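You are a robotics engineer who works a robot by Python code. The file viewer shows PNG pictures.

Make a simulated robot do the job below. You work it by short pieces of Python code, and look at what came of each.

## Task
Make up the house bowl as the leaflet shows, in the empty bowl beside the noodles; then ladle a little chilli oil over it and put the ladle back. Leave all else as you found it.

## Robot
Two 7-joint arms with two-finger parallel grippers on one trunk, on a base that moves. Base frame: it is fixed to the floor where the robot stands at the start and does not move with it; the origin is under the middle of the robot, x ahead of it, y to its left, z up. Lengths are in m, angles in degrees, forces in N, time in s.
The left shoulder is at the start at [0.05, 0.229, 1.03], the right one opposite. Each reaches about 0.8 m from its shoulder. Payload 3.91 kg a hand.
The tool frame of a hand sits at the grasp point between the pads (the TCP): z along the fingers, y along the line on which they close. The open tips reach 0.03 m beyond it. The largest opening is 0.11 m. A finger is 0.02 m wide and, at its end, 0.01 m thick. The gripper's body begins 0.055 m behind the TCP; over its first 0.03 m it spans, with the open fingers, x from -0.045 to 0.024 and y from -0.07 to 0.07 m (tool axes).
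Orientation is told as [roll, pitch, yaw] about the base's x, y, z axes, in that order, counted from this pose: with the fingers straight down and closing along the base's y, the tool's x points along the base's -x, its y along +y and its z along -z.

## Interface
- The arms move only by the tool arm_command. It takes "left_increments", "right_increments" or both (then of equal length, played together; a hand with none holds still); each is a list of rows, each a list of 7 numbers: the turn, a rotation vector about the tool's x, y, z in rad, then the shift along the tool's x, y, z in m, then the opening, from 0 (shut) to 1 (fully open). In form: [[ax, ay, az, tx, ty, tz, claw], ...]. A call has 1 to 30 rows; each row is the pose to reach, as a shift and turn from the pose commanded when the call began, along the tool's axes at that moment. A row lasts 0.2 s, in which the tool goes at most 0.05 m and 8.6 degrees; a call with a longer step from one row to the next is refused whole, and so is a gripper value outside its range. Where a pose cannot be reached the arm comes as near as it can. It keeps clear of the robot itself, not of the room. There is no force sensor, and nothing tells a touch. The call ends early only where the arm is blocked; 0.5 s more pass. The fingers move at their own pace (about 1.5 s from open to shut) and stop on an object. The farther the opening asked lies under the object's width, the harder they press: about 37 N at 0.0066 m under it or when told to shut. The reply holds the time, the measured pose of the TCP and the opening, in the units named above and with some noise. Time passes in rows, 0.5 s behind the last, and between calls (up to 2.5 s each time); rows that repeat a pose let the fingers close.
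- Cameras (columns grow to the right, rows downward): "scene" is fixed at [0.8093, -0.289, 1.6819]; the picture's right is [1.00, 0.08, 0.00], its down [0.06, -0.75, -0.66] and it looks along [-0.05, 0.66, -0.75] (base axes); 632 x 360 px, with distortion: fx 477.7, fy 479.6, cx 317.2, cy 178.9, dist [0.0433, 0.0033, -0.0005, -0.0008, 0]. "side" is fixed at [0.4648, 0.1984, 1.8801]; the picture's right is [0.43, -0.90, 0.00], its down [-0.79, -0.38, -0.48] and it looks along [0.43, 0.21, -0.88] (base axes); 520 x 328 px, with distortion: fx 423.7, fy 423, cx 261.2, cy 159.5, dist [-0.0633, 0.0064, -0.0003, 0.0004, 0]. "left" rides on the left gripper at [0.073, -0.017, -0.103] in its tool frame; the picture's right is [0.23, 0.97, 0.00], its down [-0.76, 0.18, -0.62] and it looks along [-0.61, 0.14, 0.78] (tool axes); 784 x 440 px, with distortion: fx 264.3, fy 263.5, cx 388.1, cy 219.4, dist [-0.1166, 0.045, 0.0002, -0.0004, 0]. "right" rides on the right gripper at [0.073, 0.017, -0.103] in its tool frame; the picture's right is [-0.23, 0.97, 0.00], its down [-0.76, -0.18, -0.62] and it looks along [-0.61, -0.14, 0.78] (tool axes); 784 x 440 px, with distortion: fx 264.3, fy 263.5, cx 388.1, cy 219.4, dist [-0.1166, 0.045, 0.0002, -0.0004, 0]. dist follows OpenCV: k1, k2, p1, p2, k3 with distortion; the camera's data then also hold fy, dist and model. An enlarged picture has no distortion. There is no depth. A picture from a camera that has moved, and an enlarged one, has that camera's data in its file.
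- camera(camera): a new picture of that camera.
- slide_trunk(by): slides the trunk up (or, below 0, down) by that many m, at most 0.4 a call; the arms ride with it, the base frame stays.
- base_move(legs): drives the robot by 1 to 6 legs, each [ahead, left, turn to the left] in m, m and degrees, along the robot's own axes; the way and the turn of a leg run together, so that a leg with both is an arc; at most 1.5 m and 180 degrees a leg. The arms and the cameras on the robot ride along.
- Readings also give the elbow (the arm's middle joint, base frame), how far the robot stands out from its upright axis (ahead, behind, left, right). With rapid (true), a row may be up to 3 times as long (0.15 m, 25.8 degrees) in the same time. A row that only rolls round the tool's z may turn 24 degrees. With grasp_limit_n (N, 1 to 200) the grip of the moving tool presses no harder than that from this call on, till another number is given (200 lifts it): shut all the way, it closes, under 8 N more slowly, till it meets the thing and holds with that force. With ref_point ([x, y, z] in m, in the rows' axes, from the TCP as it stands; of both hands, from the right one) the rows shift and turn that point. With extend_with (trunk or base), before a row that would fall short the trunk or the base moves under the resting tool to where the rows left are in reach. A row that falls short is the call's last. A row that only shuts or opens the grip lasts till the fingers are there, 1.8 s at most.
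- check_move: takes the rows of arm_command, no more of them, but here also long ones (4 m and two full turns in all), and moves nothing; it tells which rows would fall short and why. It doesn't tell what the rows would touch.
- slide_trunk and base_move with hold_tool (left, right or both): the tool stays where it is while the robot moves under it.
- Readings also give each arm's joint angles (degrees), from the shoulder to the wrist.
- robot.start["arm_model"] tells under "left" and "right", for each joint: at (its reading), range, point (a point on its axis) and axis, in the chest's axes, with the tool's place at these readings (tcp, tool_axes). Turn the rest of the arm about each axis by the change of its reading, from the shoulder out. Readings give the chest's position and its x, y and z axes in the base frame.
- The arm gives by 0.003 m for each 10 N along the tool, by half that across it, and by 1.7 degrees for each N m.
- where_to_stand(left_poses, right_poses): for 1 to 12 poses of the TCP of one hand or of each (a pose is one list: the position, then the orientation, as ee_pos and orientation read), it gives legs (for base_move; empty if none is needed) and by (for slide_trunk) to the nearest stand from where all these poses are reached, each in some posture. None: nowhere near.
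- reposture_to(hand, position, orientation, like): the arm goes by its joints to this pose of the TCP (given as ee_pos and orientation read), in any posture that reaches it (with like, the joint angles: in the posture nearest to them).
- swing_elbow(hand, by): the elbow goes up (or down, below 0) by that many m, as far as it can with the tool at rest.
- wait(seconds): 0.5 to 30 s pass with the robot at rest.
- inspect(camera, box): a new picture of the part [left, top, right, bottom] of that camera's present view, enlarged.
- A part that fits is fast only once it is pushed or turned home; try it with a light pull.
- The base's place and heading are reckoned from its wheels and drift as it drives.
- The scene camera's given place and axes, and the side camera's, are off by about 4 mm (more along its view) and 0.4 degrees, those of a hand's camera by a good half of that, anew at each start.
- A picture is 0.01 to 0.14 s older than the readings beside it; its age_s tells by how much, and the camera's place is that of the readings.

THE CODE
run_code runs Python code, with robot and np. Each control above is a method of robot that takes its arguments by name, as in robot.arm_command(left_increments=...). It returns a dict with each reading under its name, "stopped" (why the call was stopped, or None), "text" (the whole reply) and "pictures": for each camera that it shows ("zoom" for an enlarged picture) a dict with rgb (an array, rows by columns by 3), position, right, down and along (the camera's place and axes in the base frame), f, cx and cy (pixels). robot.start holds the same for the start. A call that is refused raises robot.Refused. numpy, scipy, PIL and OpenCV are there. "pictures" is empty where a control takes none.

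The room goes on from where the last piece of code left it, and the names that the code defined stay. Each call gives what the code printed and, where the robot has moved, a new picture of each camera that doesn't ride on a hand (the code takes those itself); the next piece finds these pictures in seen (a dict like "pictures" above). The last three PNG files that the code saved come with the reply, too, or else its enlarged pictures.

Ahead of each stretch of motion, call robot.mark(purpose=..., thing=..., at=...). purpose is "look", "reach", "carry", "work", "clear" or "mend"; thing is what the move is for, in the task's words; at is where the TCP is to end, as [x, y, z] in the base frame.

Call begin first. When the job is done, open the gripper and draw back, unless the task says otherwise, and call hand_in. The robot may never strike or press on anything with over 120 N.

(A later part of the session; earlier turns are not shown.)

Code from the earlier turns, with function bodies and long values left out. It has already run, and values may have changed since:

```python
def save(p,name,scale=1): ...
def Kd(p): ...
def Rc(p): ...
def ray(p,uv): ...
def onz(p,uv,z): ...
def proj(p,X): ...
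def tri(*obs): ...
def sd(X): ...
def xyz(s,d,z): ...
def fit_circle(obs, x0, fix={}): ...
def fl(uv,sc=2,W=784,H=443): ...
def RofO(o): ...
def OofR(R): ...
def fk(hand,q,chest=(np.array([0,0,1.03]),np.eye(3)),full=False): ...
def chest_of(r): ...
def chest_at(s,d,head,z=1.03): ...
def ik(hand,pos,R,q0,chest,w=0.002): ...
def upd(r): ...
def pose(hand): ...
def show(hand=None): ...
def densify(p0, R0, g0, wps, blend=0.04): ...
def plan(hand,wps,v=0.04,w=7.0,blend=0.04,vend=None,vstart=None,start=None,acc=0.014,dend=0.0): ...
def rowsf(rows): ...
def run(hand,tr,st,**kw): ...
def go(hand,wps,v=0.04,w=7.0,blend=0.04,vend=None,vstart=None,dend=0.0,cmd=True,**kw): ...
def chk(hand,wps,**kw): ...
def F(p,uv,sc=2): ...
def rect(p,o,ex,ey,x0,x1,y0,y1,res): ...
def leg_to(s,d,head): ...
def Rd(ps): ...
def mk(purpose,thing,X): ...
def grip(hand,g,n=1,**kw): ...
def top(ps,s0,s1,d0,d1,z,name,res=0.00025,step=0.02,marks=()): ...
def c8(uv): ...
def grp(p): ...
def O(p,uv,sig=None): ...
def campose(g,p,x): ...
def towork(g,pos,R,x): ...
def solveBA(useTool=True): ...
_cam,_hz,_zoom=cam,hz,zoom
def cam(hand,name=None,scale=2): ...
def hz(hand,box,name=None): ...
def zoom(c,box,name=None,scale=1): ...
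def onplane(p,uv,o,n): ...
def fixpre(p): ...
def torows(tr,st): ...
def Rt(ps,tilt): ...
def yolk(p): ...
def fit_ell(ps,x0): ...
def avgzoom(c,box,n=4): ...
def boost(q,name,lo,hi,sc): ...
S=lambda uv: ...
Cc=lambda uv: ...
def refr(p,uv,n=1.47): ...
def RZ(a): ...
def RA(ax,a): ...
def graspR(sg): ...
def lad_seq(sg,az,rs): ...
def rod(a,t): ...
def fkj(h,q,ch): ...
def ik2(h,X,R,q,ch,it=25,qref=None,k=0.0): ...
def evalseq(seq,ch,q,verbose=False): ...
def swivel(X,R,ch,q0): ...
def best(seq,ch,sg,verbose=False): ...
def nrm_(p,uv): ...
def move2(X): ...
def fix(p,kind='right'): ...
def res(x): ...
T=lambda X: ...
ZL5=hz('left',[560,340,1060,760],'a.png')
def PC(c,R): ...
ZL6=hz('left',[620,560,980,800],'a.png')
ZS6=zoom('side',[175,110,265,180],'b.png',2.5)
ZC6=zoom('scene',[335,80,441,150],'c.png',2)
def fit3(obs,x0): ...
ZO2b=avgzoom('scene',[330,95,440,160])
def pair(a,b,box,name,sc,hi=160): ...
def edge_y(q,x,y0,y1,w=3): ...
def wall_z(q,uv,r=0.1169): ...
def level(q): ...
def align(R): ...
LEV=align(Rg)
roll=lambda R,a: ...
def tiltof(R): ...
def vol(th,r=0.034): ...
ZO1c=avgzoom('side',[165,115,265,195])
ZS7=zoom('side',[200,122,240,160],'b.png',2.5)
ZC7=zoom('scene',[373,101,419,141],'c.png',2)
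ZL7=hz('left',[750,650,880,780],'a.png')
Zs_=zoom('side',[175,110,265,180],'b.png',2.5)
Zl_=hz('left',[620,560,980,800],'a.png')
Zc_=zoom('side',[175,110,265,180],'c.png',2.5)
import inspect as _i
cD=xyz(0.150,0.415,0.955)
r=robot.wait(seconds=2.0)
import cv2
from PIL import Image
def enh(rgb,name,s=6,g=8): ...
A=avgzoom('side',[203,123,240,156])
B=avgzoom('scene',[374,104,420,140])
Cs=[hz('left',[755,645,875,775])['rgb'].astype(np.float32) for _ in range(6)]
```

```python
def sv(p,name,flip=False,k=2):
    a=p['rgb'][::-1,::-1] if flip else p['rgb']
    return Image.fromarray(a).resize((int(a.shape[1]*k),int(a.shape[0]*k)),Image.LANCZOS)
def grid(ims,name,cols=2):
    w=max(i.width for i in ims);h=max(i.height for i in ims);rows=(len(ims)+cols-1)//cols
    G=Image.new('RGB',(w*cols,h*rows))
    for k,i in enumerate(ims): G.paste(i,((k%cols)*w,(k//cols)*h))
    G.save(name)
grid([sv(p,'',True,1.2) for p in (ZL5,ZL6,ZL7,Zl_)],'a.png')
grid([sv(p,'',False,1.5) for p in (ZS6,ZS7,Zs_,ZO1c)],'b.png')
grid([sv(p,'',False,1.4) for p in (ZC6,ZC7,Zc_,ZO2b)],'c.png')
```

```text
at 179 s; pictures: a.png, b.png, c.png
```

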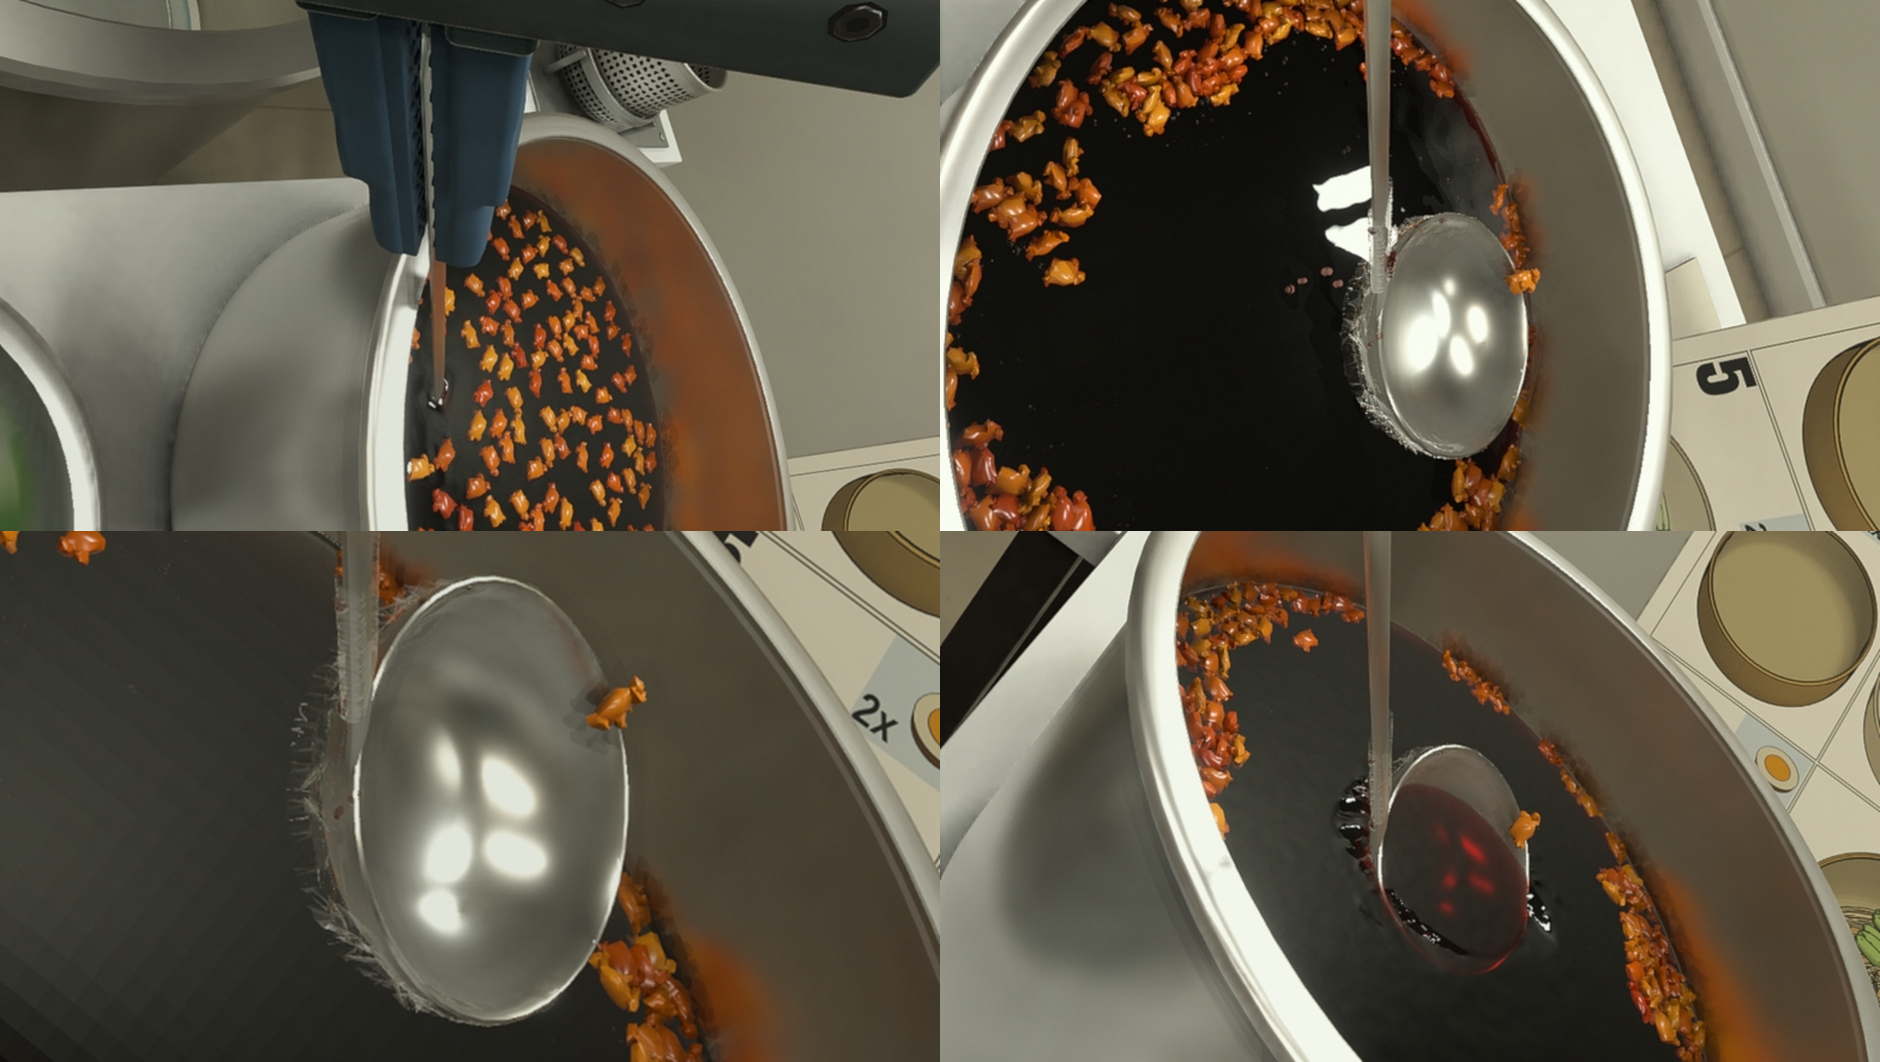

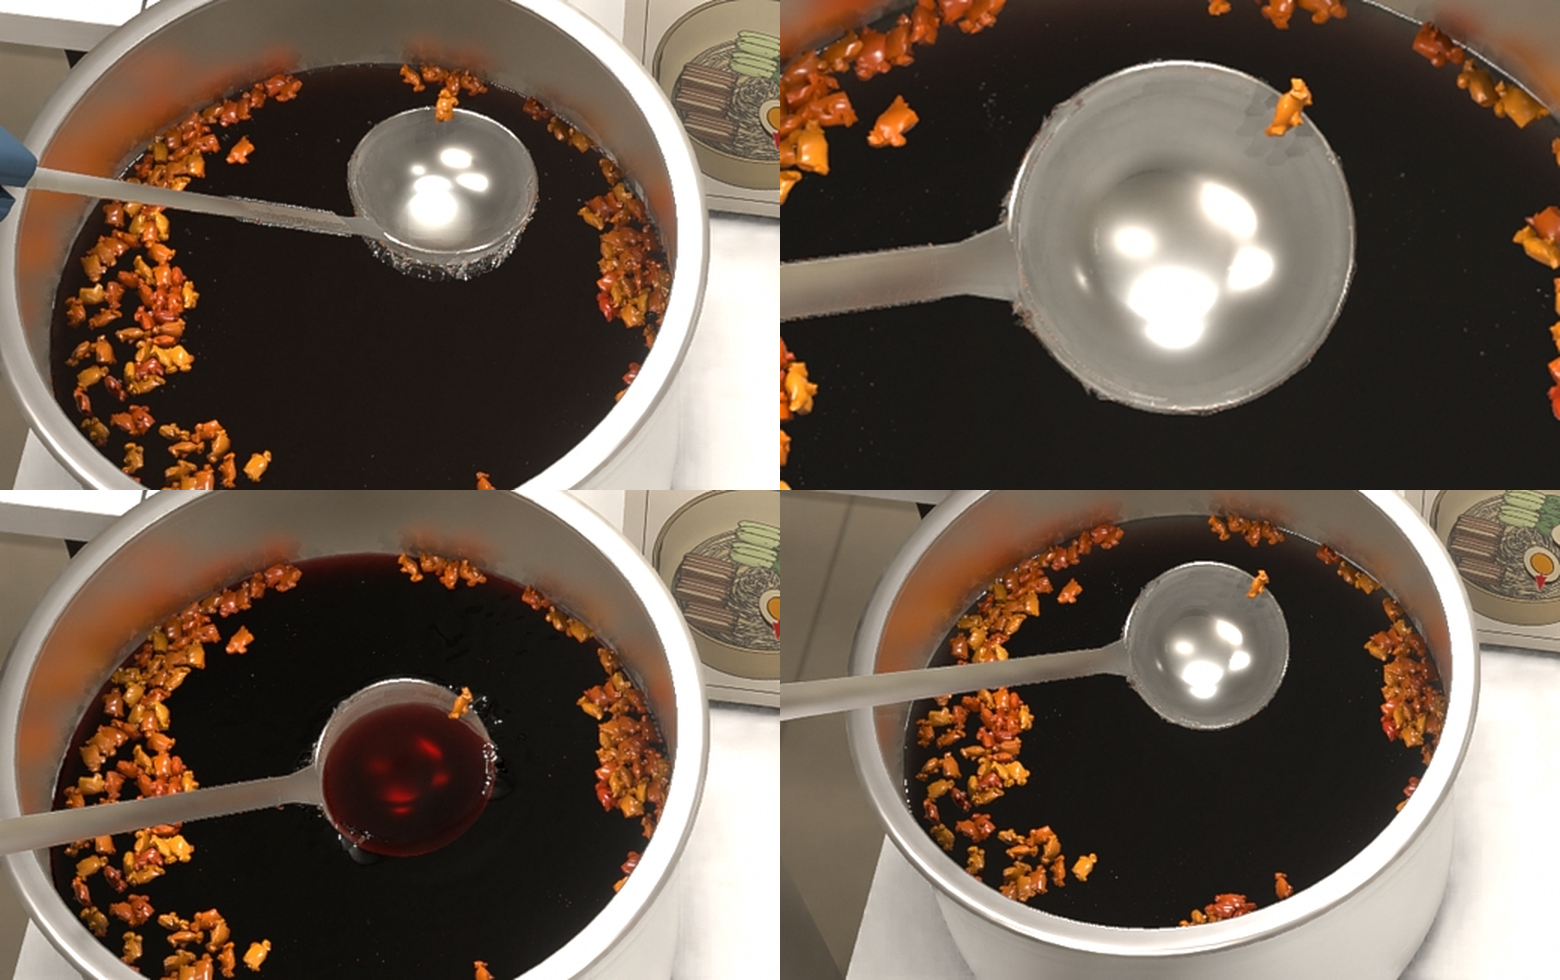

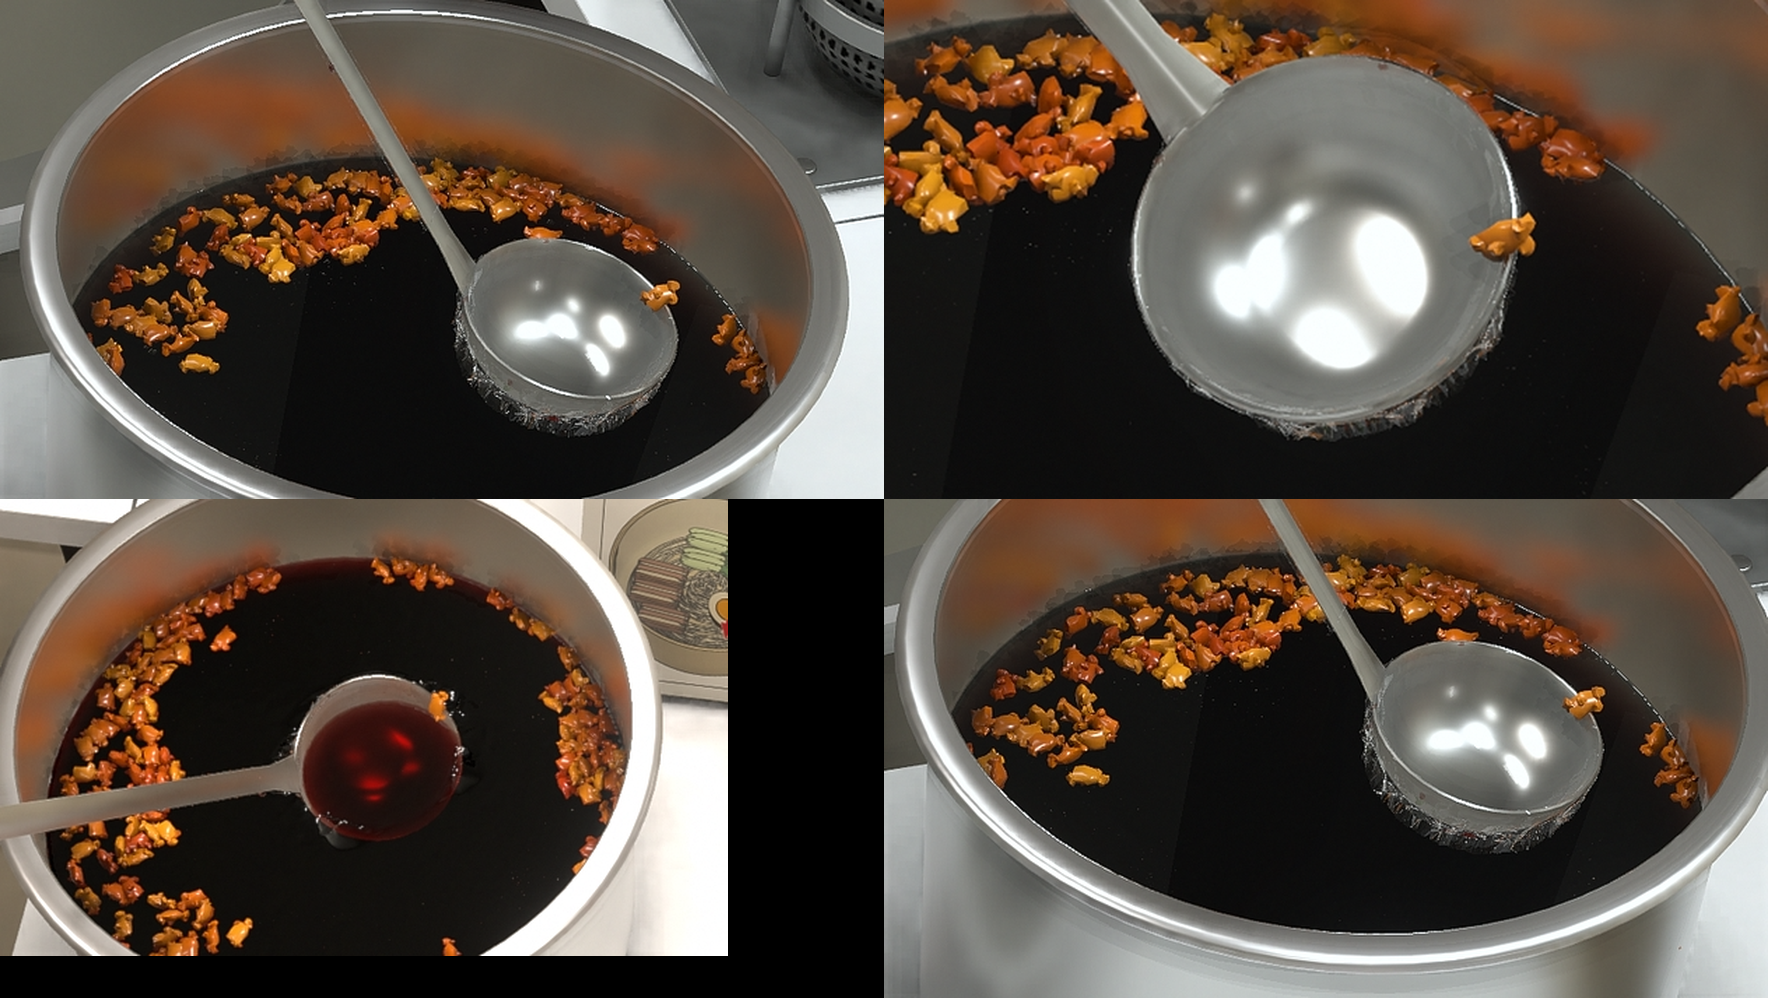

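```python
for n in ('ZO1','ZO2','ZO3','ZO1b','ZO2b','ZO1c','ZS3','ZS6','ZS7','Zs_','Zc_','ZLs'):
    p=globals()[n]; print(n,p['rgb'].shape,np.round(p['position'],3),round(p['f'],1),round(p['cx'],1),round(p['cy'],1),'avg' in p)
ZO1d=avgzoom('side',[165,115,265,195],8)
for n in ('ZO1','ZO1b','ZO1c','ZO1d'):
    q=dict(globals()[n]); 
    if 'avg' not in q: q['avg']=q['rgb'].astype(float)
    try: print(n,level(q))
    except Exception as e: print(n,e)
ims=[]
for n in ('ZO1','ZO1b','ZO1c','ZO1d'):
    q=globals()[n]; a=q.get('avg',q['rgb']).astype(np.uint8)[0:60,170:350]
    ims.append(Image.fromarray(a).resize((1440,480),Image.LANCZOS))
grid(ims,'a.png',1)
```

```text
ZO1 (327, 520, 3) [0.471 0.203 1.879] 1725.3 448.9 182.1 True
ZO2 (357, 632, 3) [ 0.808 -0.292  1.684] 2637.8 -57.6 460.8 True
ZO3 (327, 520, 3) [0.471 0.203 1.879] 3071.9 479.2 178.0 True
ZO1b (327, 520, 3) [0.468 0.205 1.879] 1725.3 448.9 182.1 True
ZO2b (357, 632, 3) [ 0.807 -0.289  1.684] 2637.8 -57.6 460.8 True
ZO1c (327, 520, 3) [0.468 0.205 1.879] 1725.3 448.9 182.1 True
ZS3 (327, 520, 3) [0.468 0.205 1.879] 1802.6 716.2 62.3 False
ZS6 (327, 520, 3) [0.468 0.205 1.879] 1972.7 452.5 231.4 False
ZS7 (327, 520, 3) [0.468 0.205 1.879] 3633.7 614.0 322.9 False
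Zs_ (327, 520, 3) [0.468 0.205 1.879] 1972.7 452.5 231.4 False
Zc_ (327, 520, 3) [0.468 0.205 1.879] 1972.7 452.5 231.4 False
ZLs (327, 520, 3) [0.471 0.203 1.879] 2413.3 696.0 111.8 False
ZO1 0.9073144520841858
ZO1b 0.9053329605041391
ZO1c 0.9052240538115621
ZO1d 0.9051994907092645
at 179 s; pictures: a.png
```

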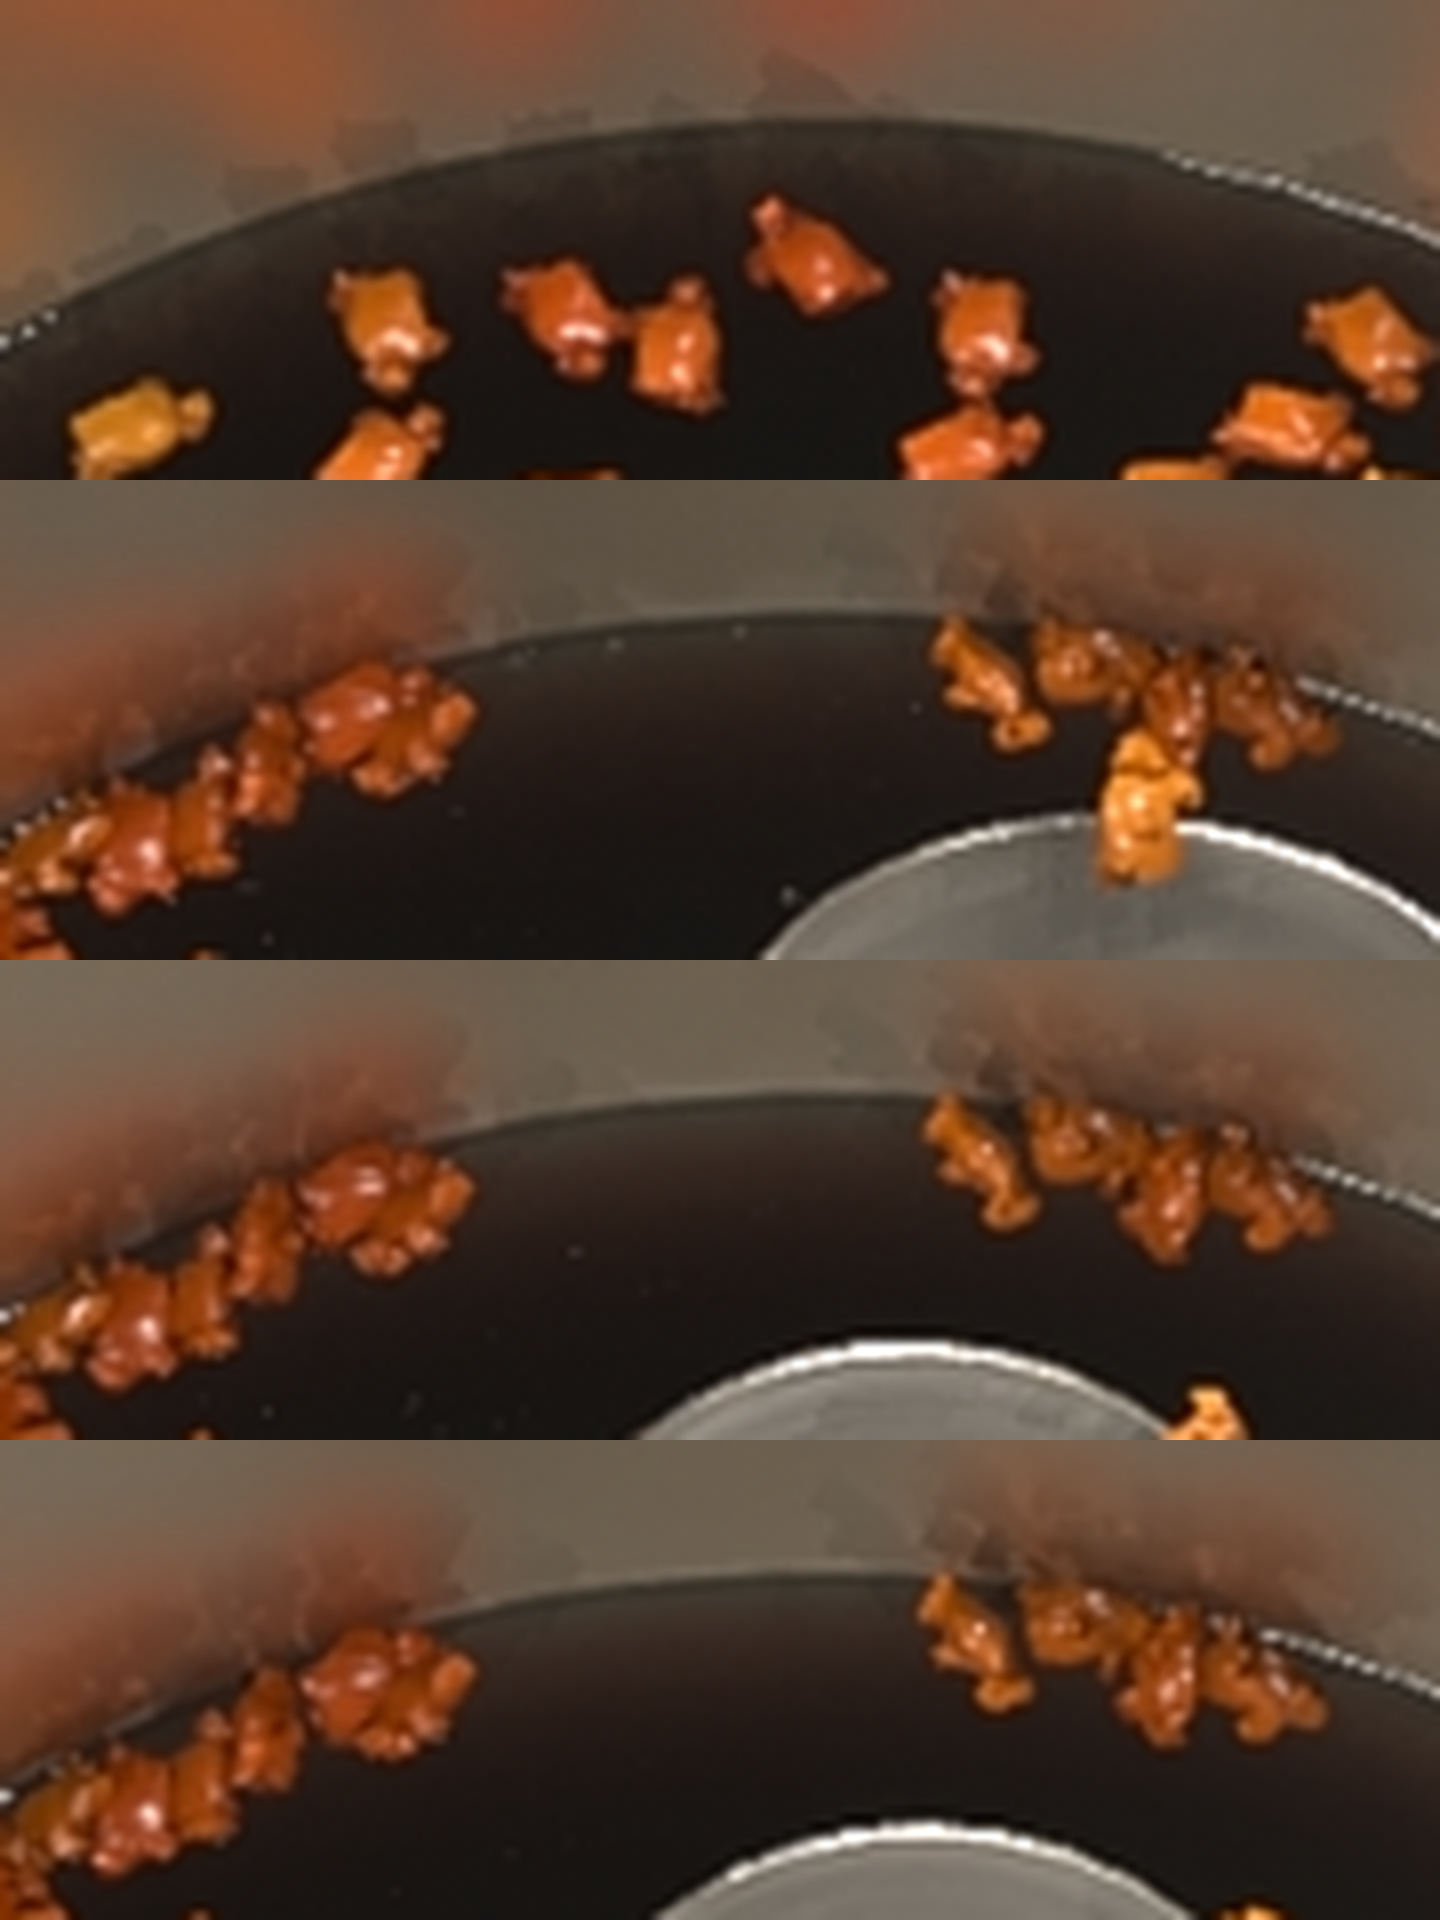

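```python
c1=xyz(0.150,0.415,0.918)
wp=[PC(xyz(0.150,0.415,0.945),roll(LEV,12)),PC(c1,LEV)]
chk('left',wp,v=0.03,w=7)
mk('mend','ladle: scoop again with the cup level',wp[-1][0])
r=go('left',wp,v=0.03,w=7,vend=0.01)
show('left')
P1=zoom('side',[175,110,265,180],'a.png',2.5)
P1c=zoom('scene',[335,80,441,150],'b.png',2)
P1l=hz('left',[620,560,980,800],'c.png')
```

```text
8 every row is in reach
left sd [0.029  0.2358 1.0997] xyz [0.721, 0.6012, 1.0997] o [-44.2, -1.2, 72.5] open 0.0028 q [59.4, 54.9, -31.0, 78.9, 82.0, -76.5, 65.2] elbow [-0.0692 -0.1399  1.1086]
t 181.5 base [ 0.4149 -0.3623] 17.7 chest z 1.1876
at 183 s; pictures: scene, side, a.png, b.png, c.png
```

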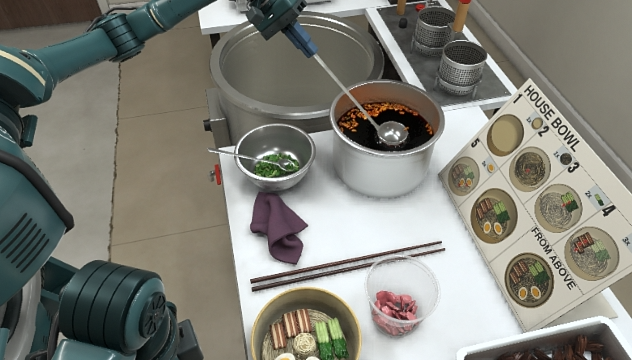

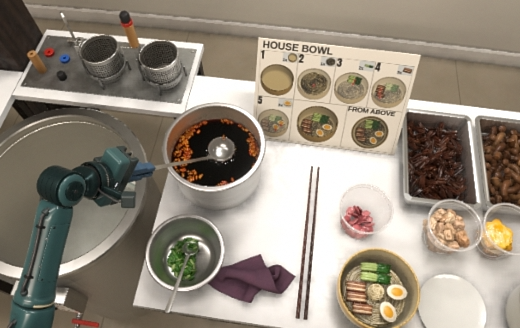

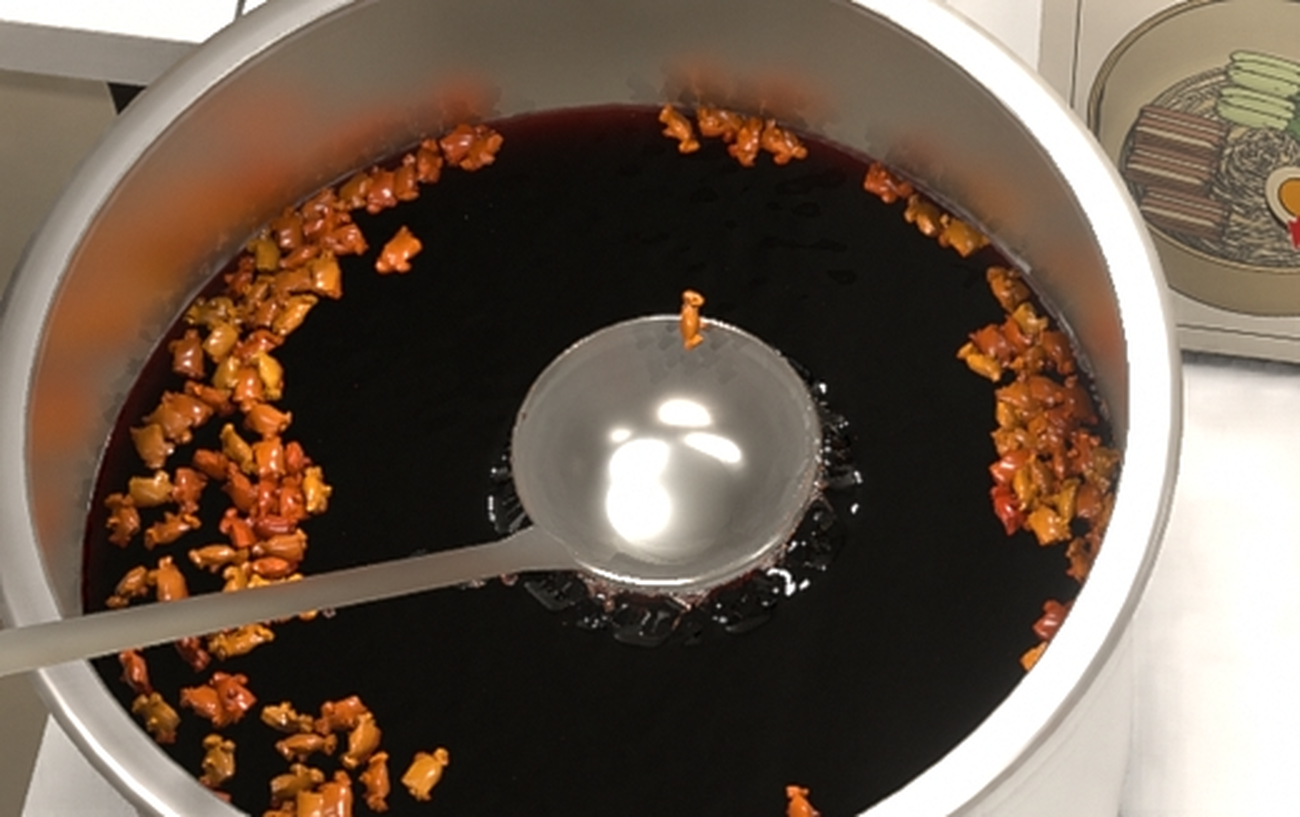

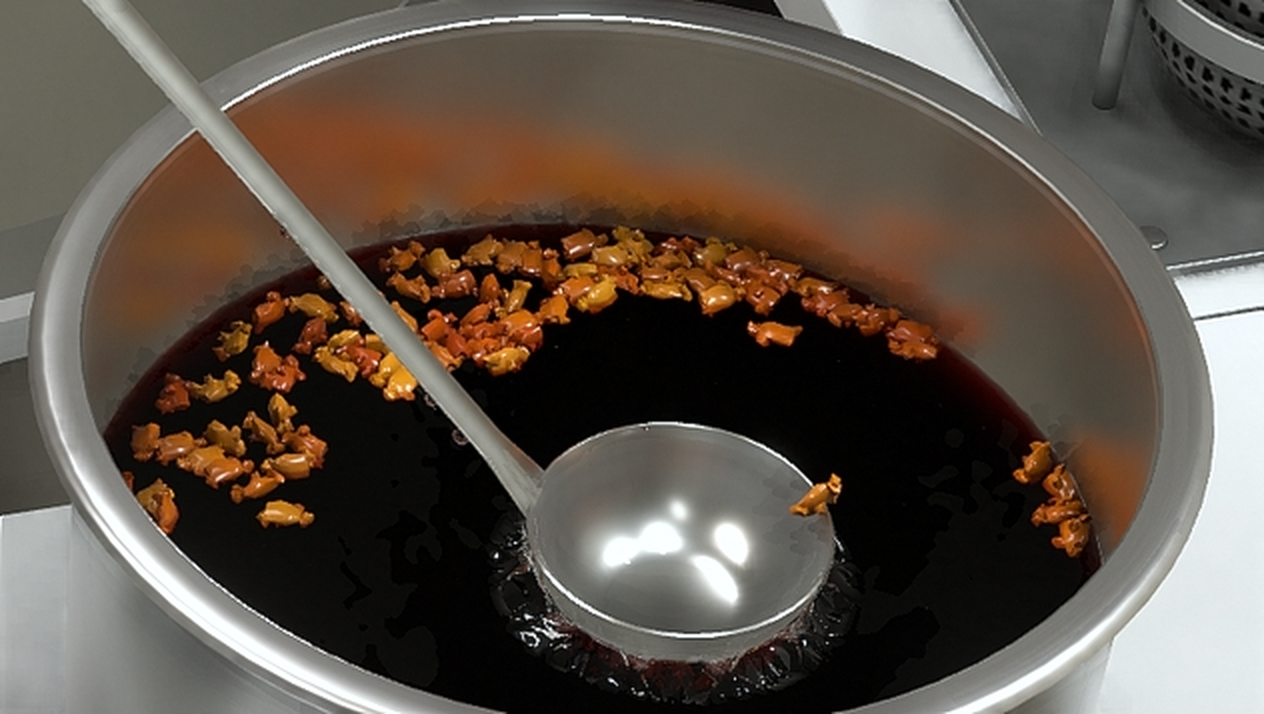

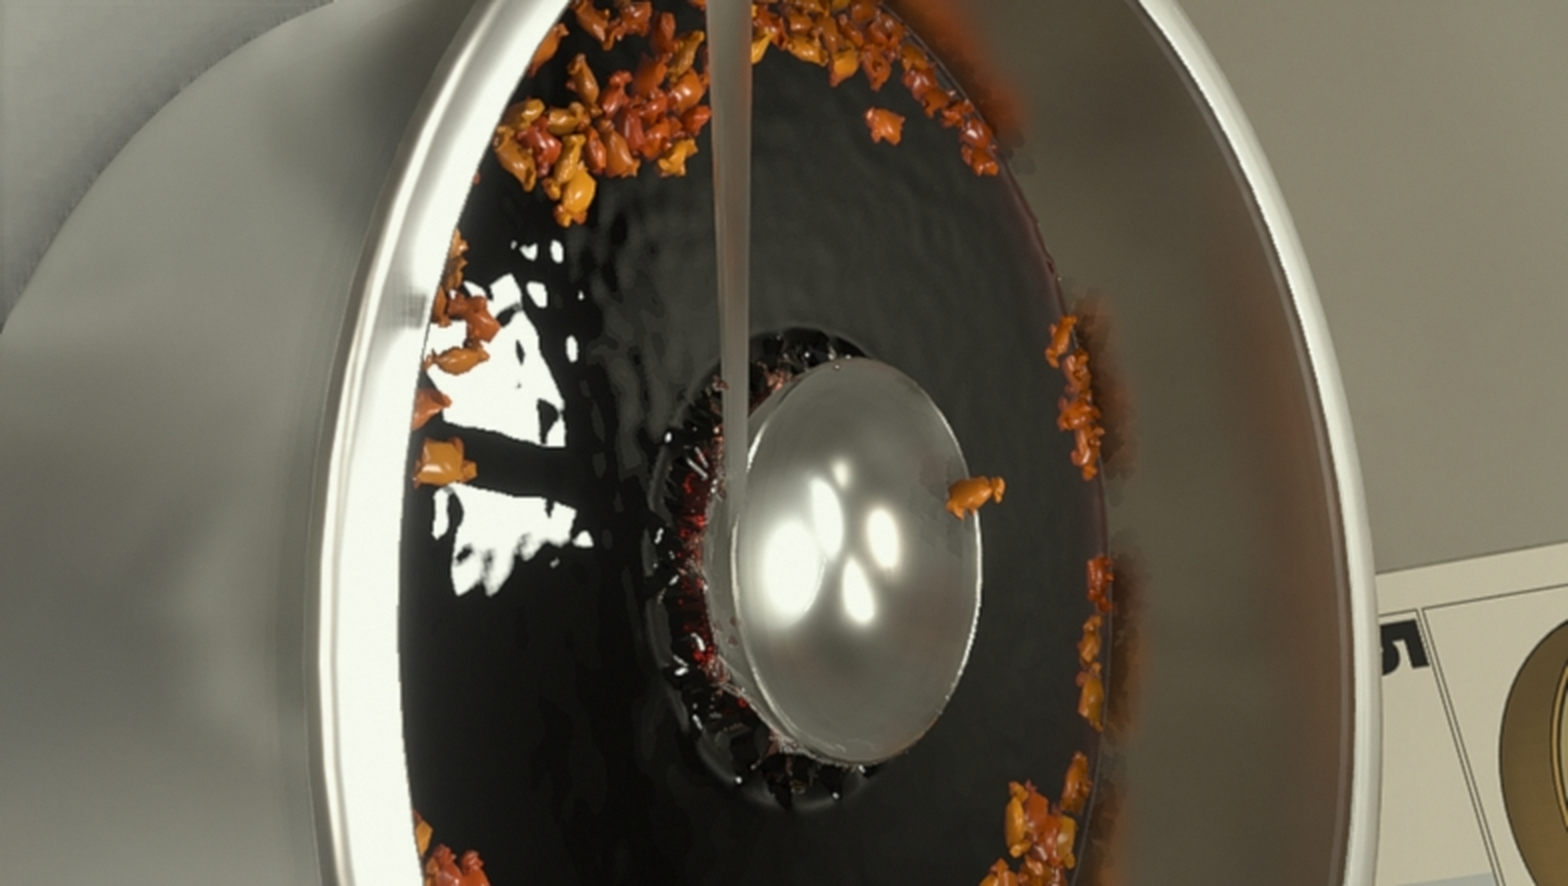

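```python
c2=xyz(0.150,0.415,0.890)
wp=[PC(c2,LEV)]
mk('work','ladle: fill it with chilli oil',PC(c1,LEV)[0])
r=go('left',wp,v=0.008,w=7)
P2=zoom('side',[175,110,265,180],'a.png',2.5)
r=robot.wait(seconds=1.0); upd(r)
r=go('left',[PC(c1,LEV)],v=0.004,w=7)
show('left')
P3=zoom('side',[175,110,265,180],'b.png',2.5)
P3c=zoom('scene',[335,80,441,150],'c.png',2)
```

```text
left sd [0.0294 0.237  1.0997] xyz [0.7223, 0.6012, 1.0997] o [-43.9, -1.3, 72.5] open 0.0027 q [59.6, 54.5, -30.8, 78.5, 81.5, -77.0, 65.1] elbow [-0.0631 -0.1467  1.1046]
t 188.5 base [ 0.415  -0.3623] 17.7 chest z 1.1875
at 189 s; pictures: scene, side, a.png, b.png, c.png
```

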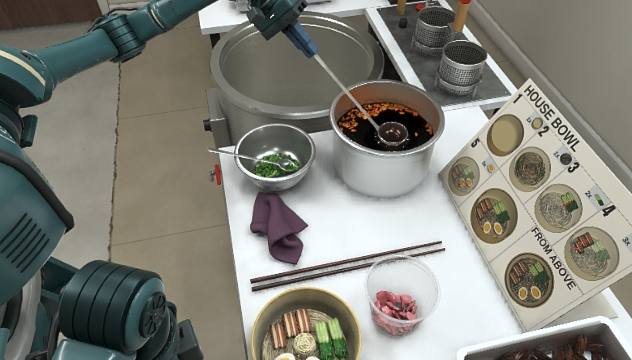

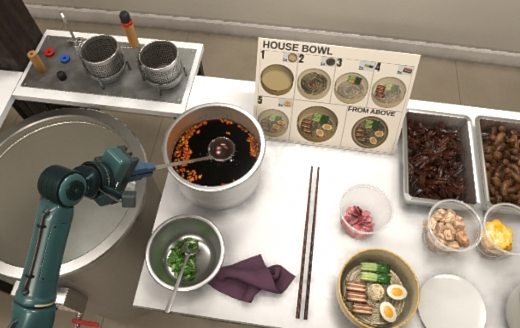

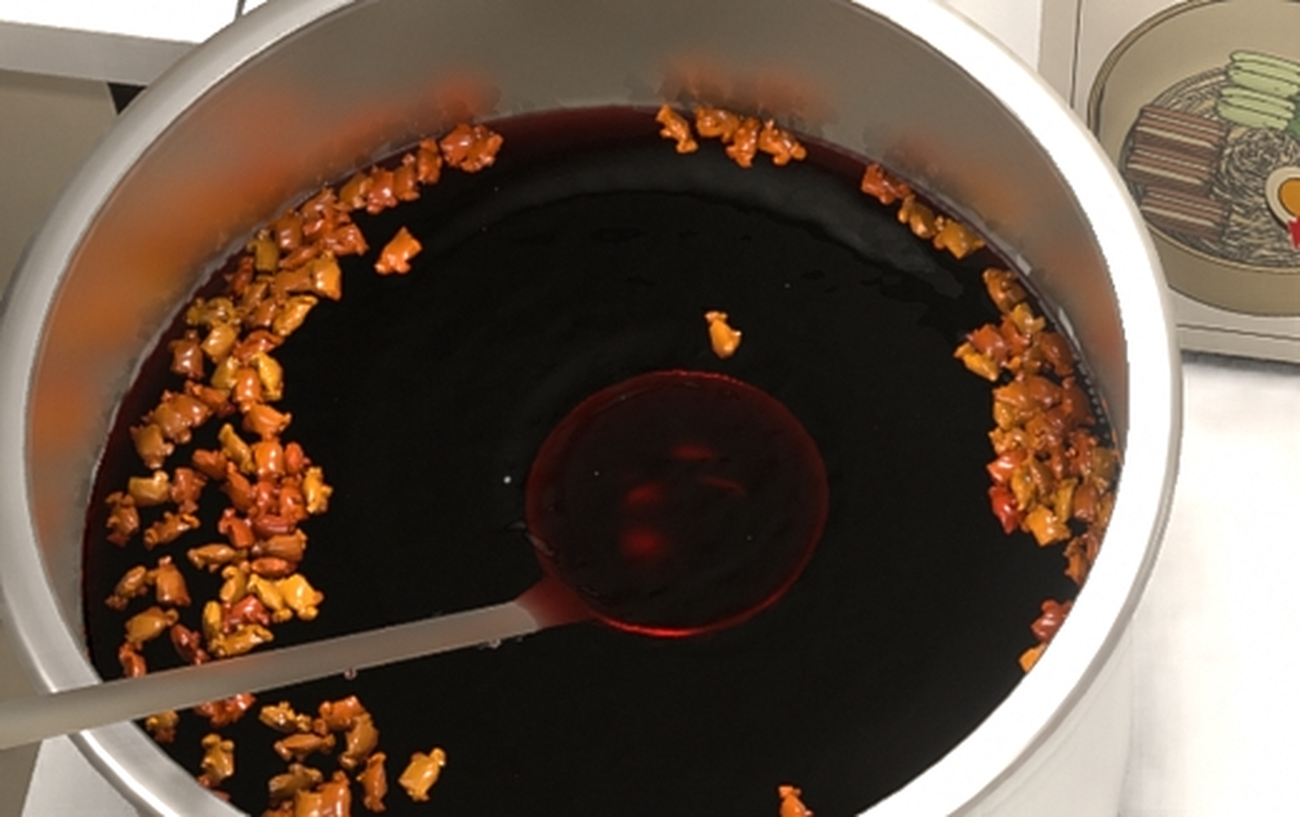

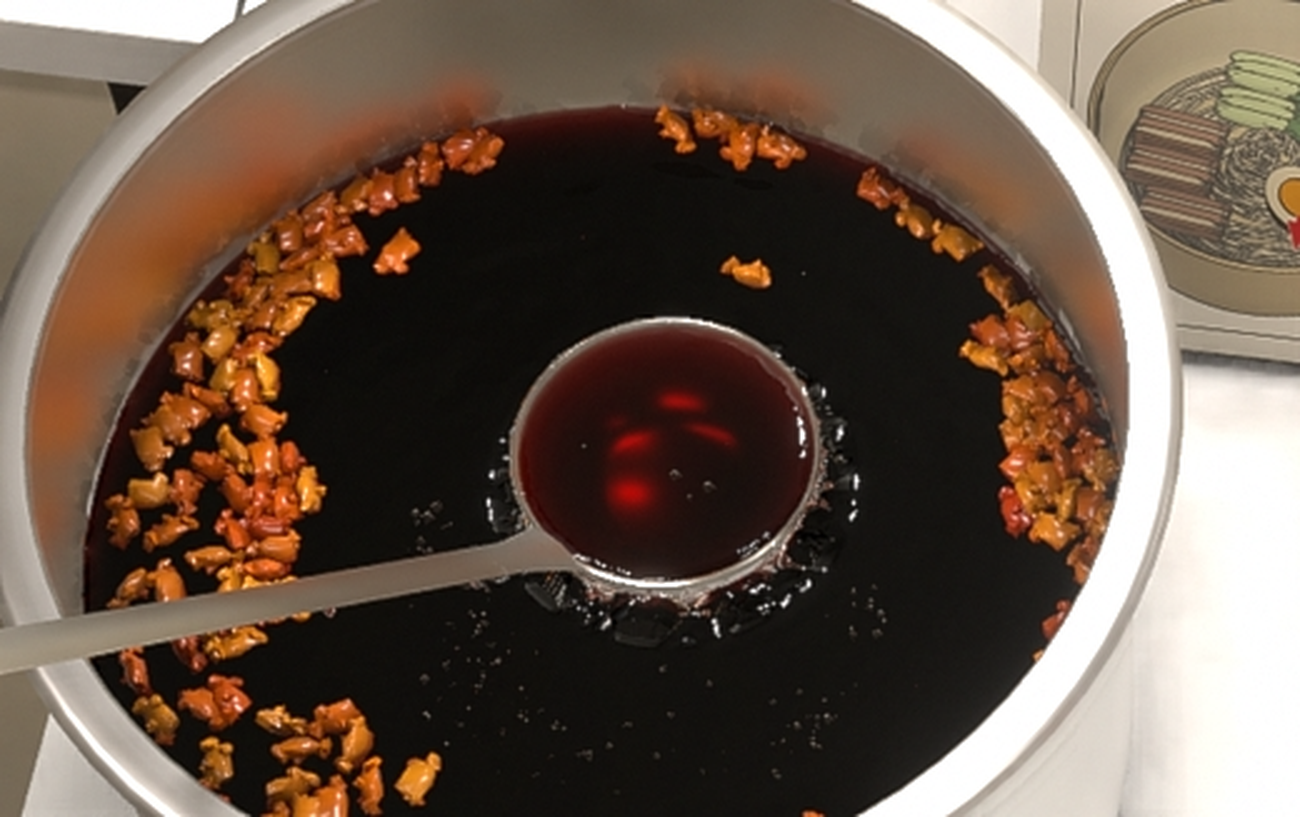

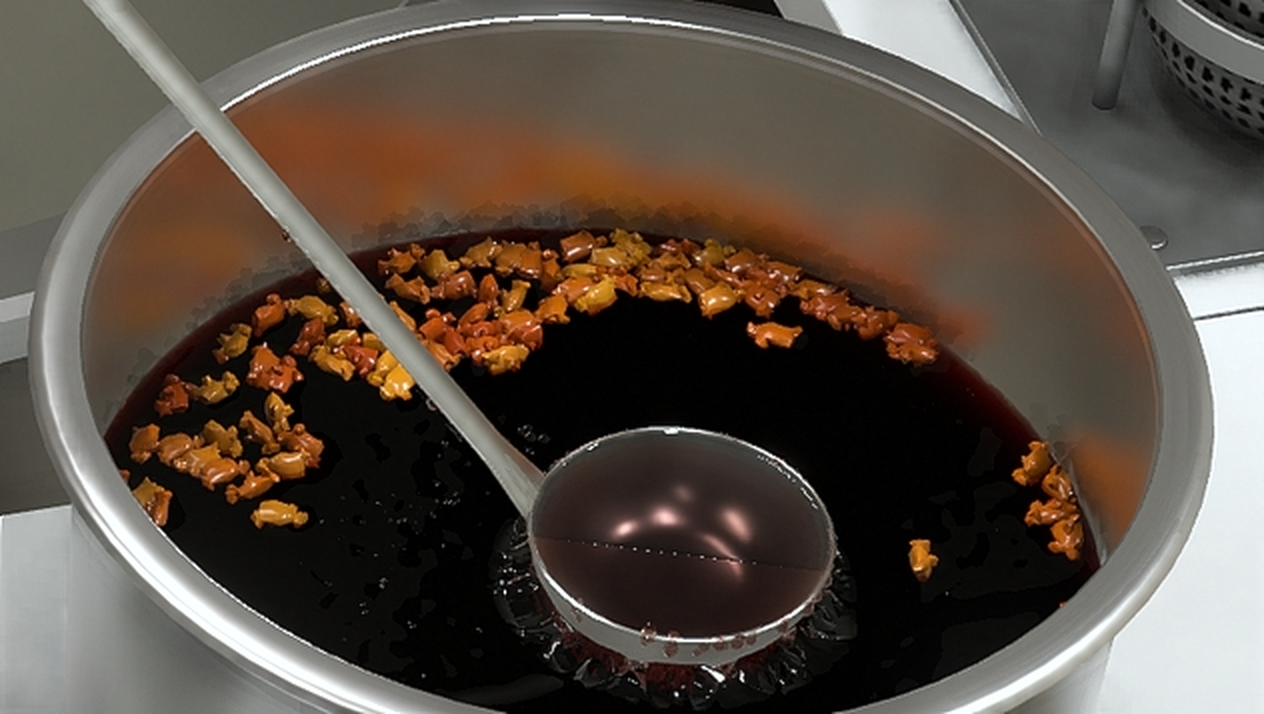

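```python
P3d=zoom('side',[205,133,241,167],'a.png',2)
wp=[PC(cD,LEV)]
mk('work','ladle: lift it out of the oil',wp[-1][0])
r=go('left',wp,v=0.005,w=7)
show('left')
P4=zoom('side',[175,110,265,180],'b.png',2.5)
P4c=zoom('scene',[335,80,441,150],'c.png',2)
print(level(avgzoom('side',[165,115,265,195])))
```

```text
left sd [0.031  0.2361 1.1385] xyz [0.7219, 0.5994, 1.1385] o [-44.4, -1.2, 72.4] open 0.0025 q [64.8, 53.5, -30.6, 77.3, 81.3, -81.4, 66.2] elbow [-0.06   -0.1303  1.1204]
t 194.7 base [ 0.415  -0.3623] 17.7 chest z 1.1876
0.9043659698471618
at 195 s; pictures: scene, side, a.png, b.png, c.png
```

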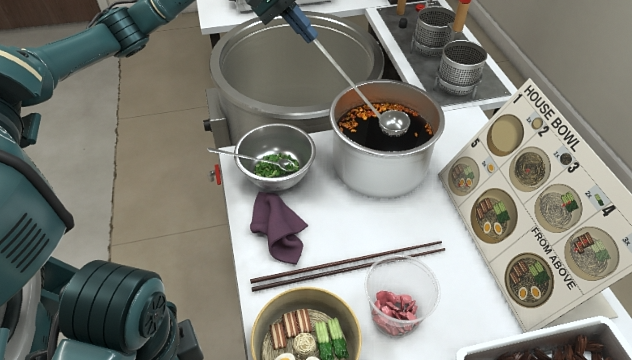

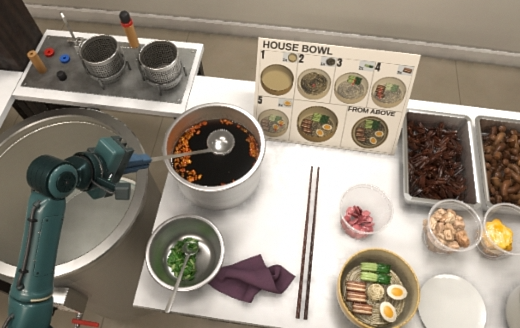

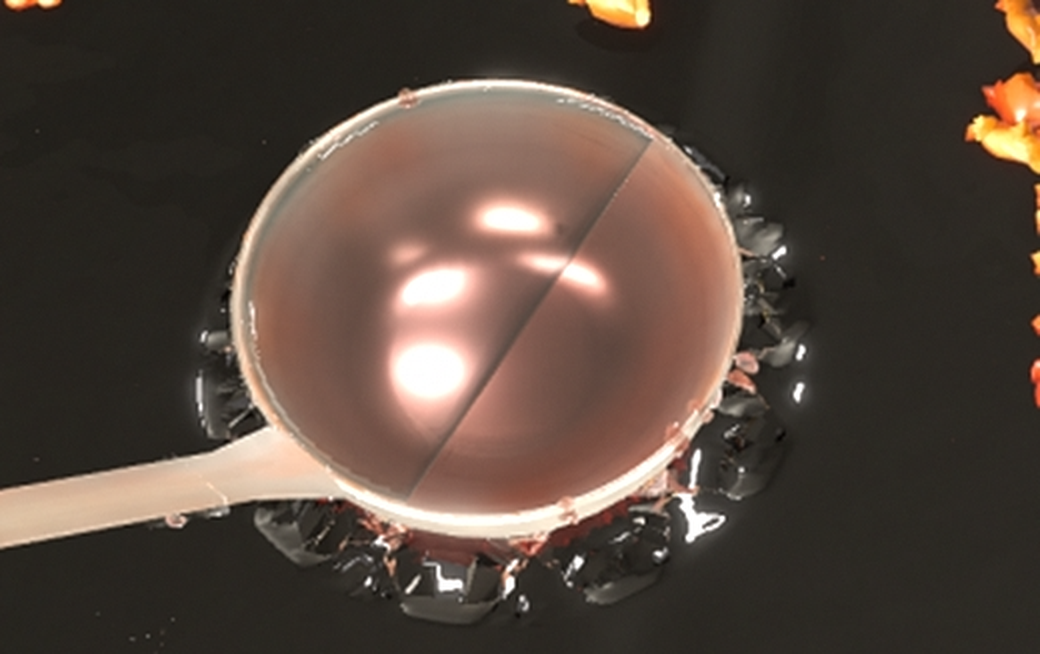

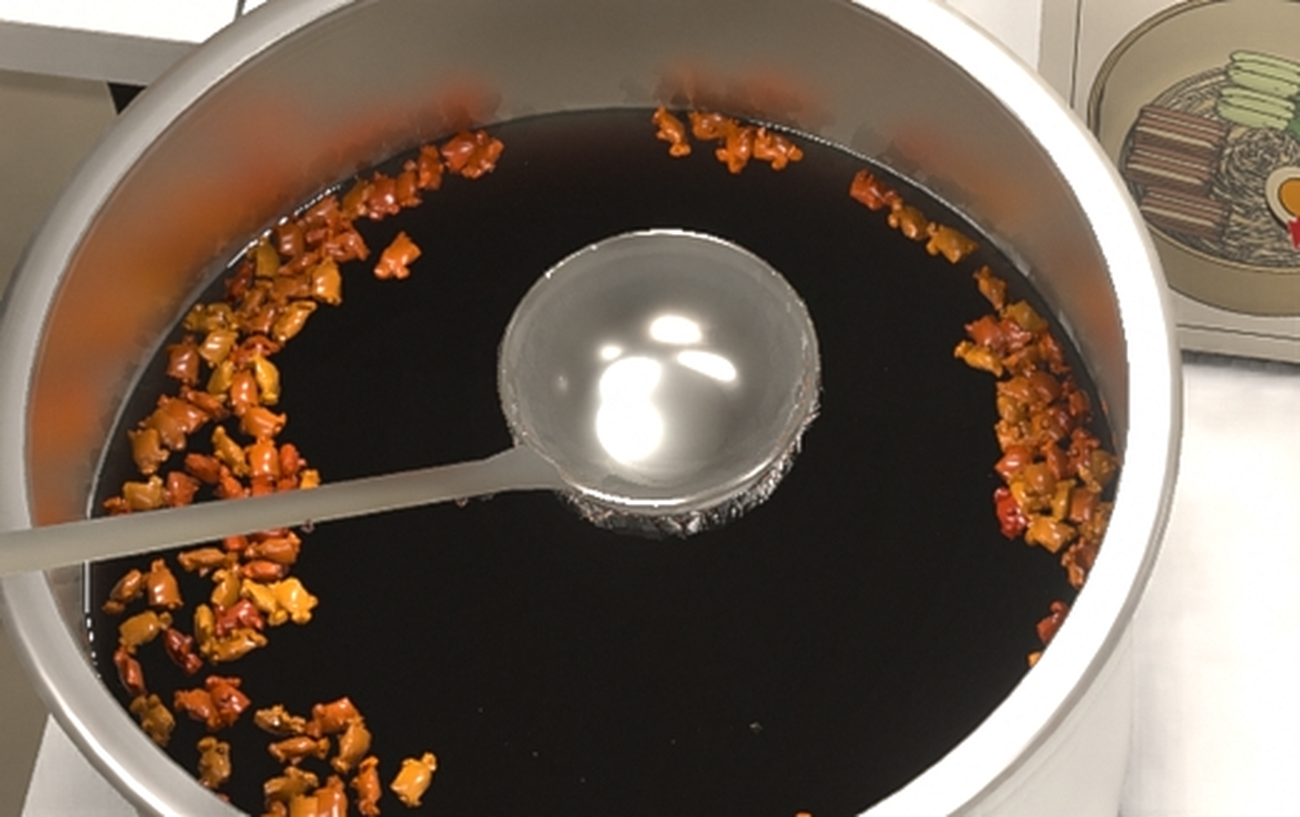

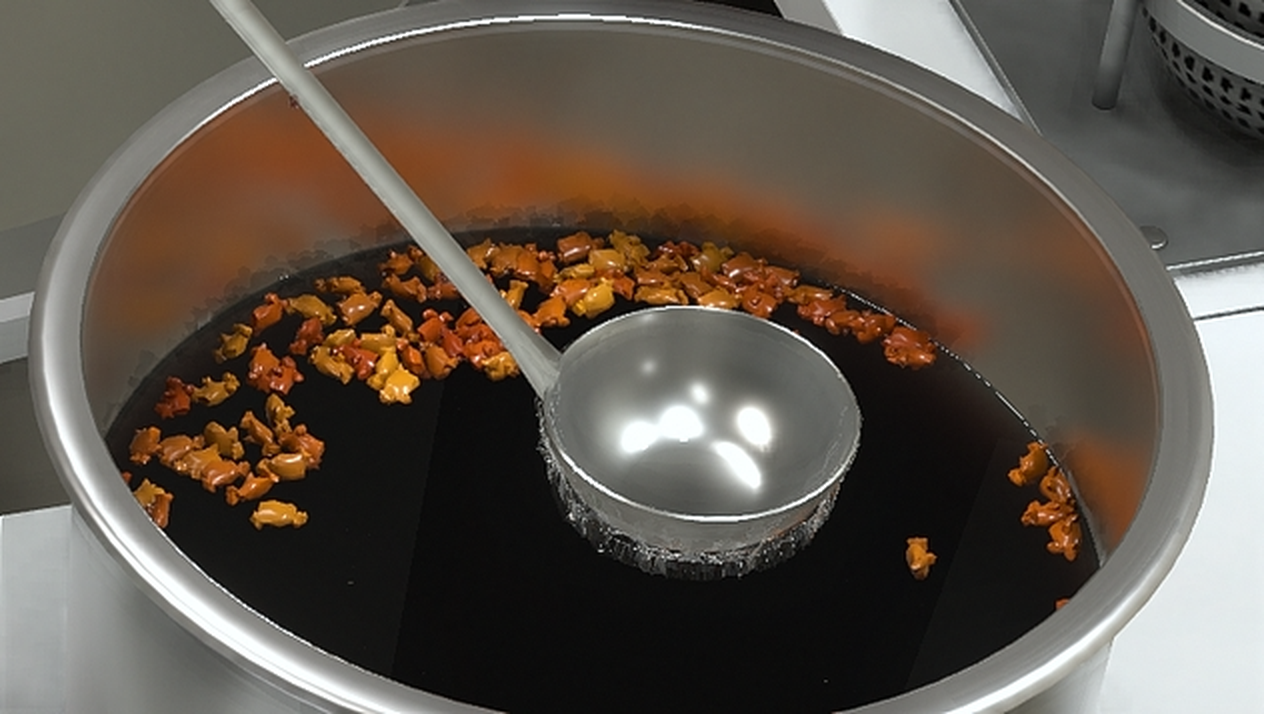

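```python
A=avgzoom('side',[203,125,240,158]); 
B=avgzoom('scene',[374,104,420,140])
C=hz('left',[755,645,875,775],'c.png')
Image.fromarray(A['avg'].astype(np.uint8)).resize((1300,817),Image.LANCZOS).save('a.png')
enh(B['avg'],'b.png',6,5)
ZO1e=avgzoom('side',[165,115,265,195],8); print(level(ZO1e))
```

```text
0.9043631784708952
at 195 s; pictures: c.png, a.png, b.png
```

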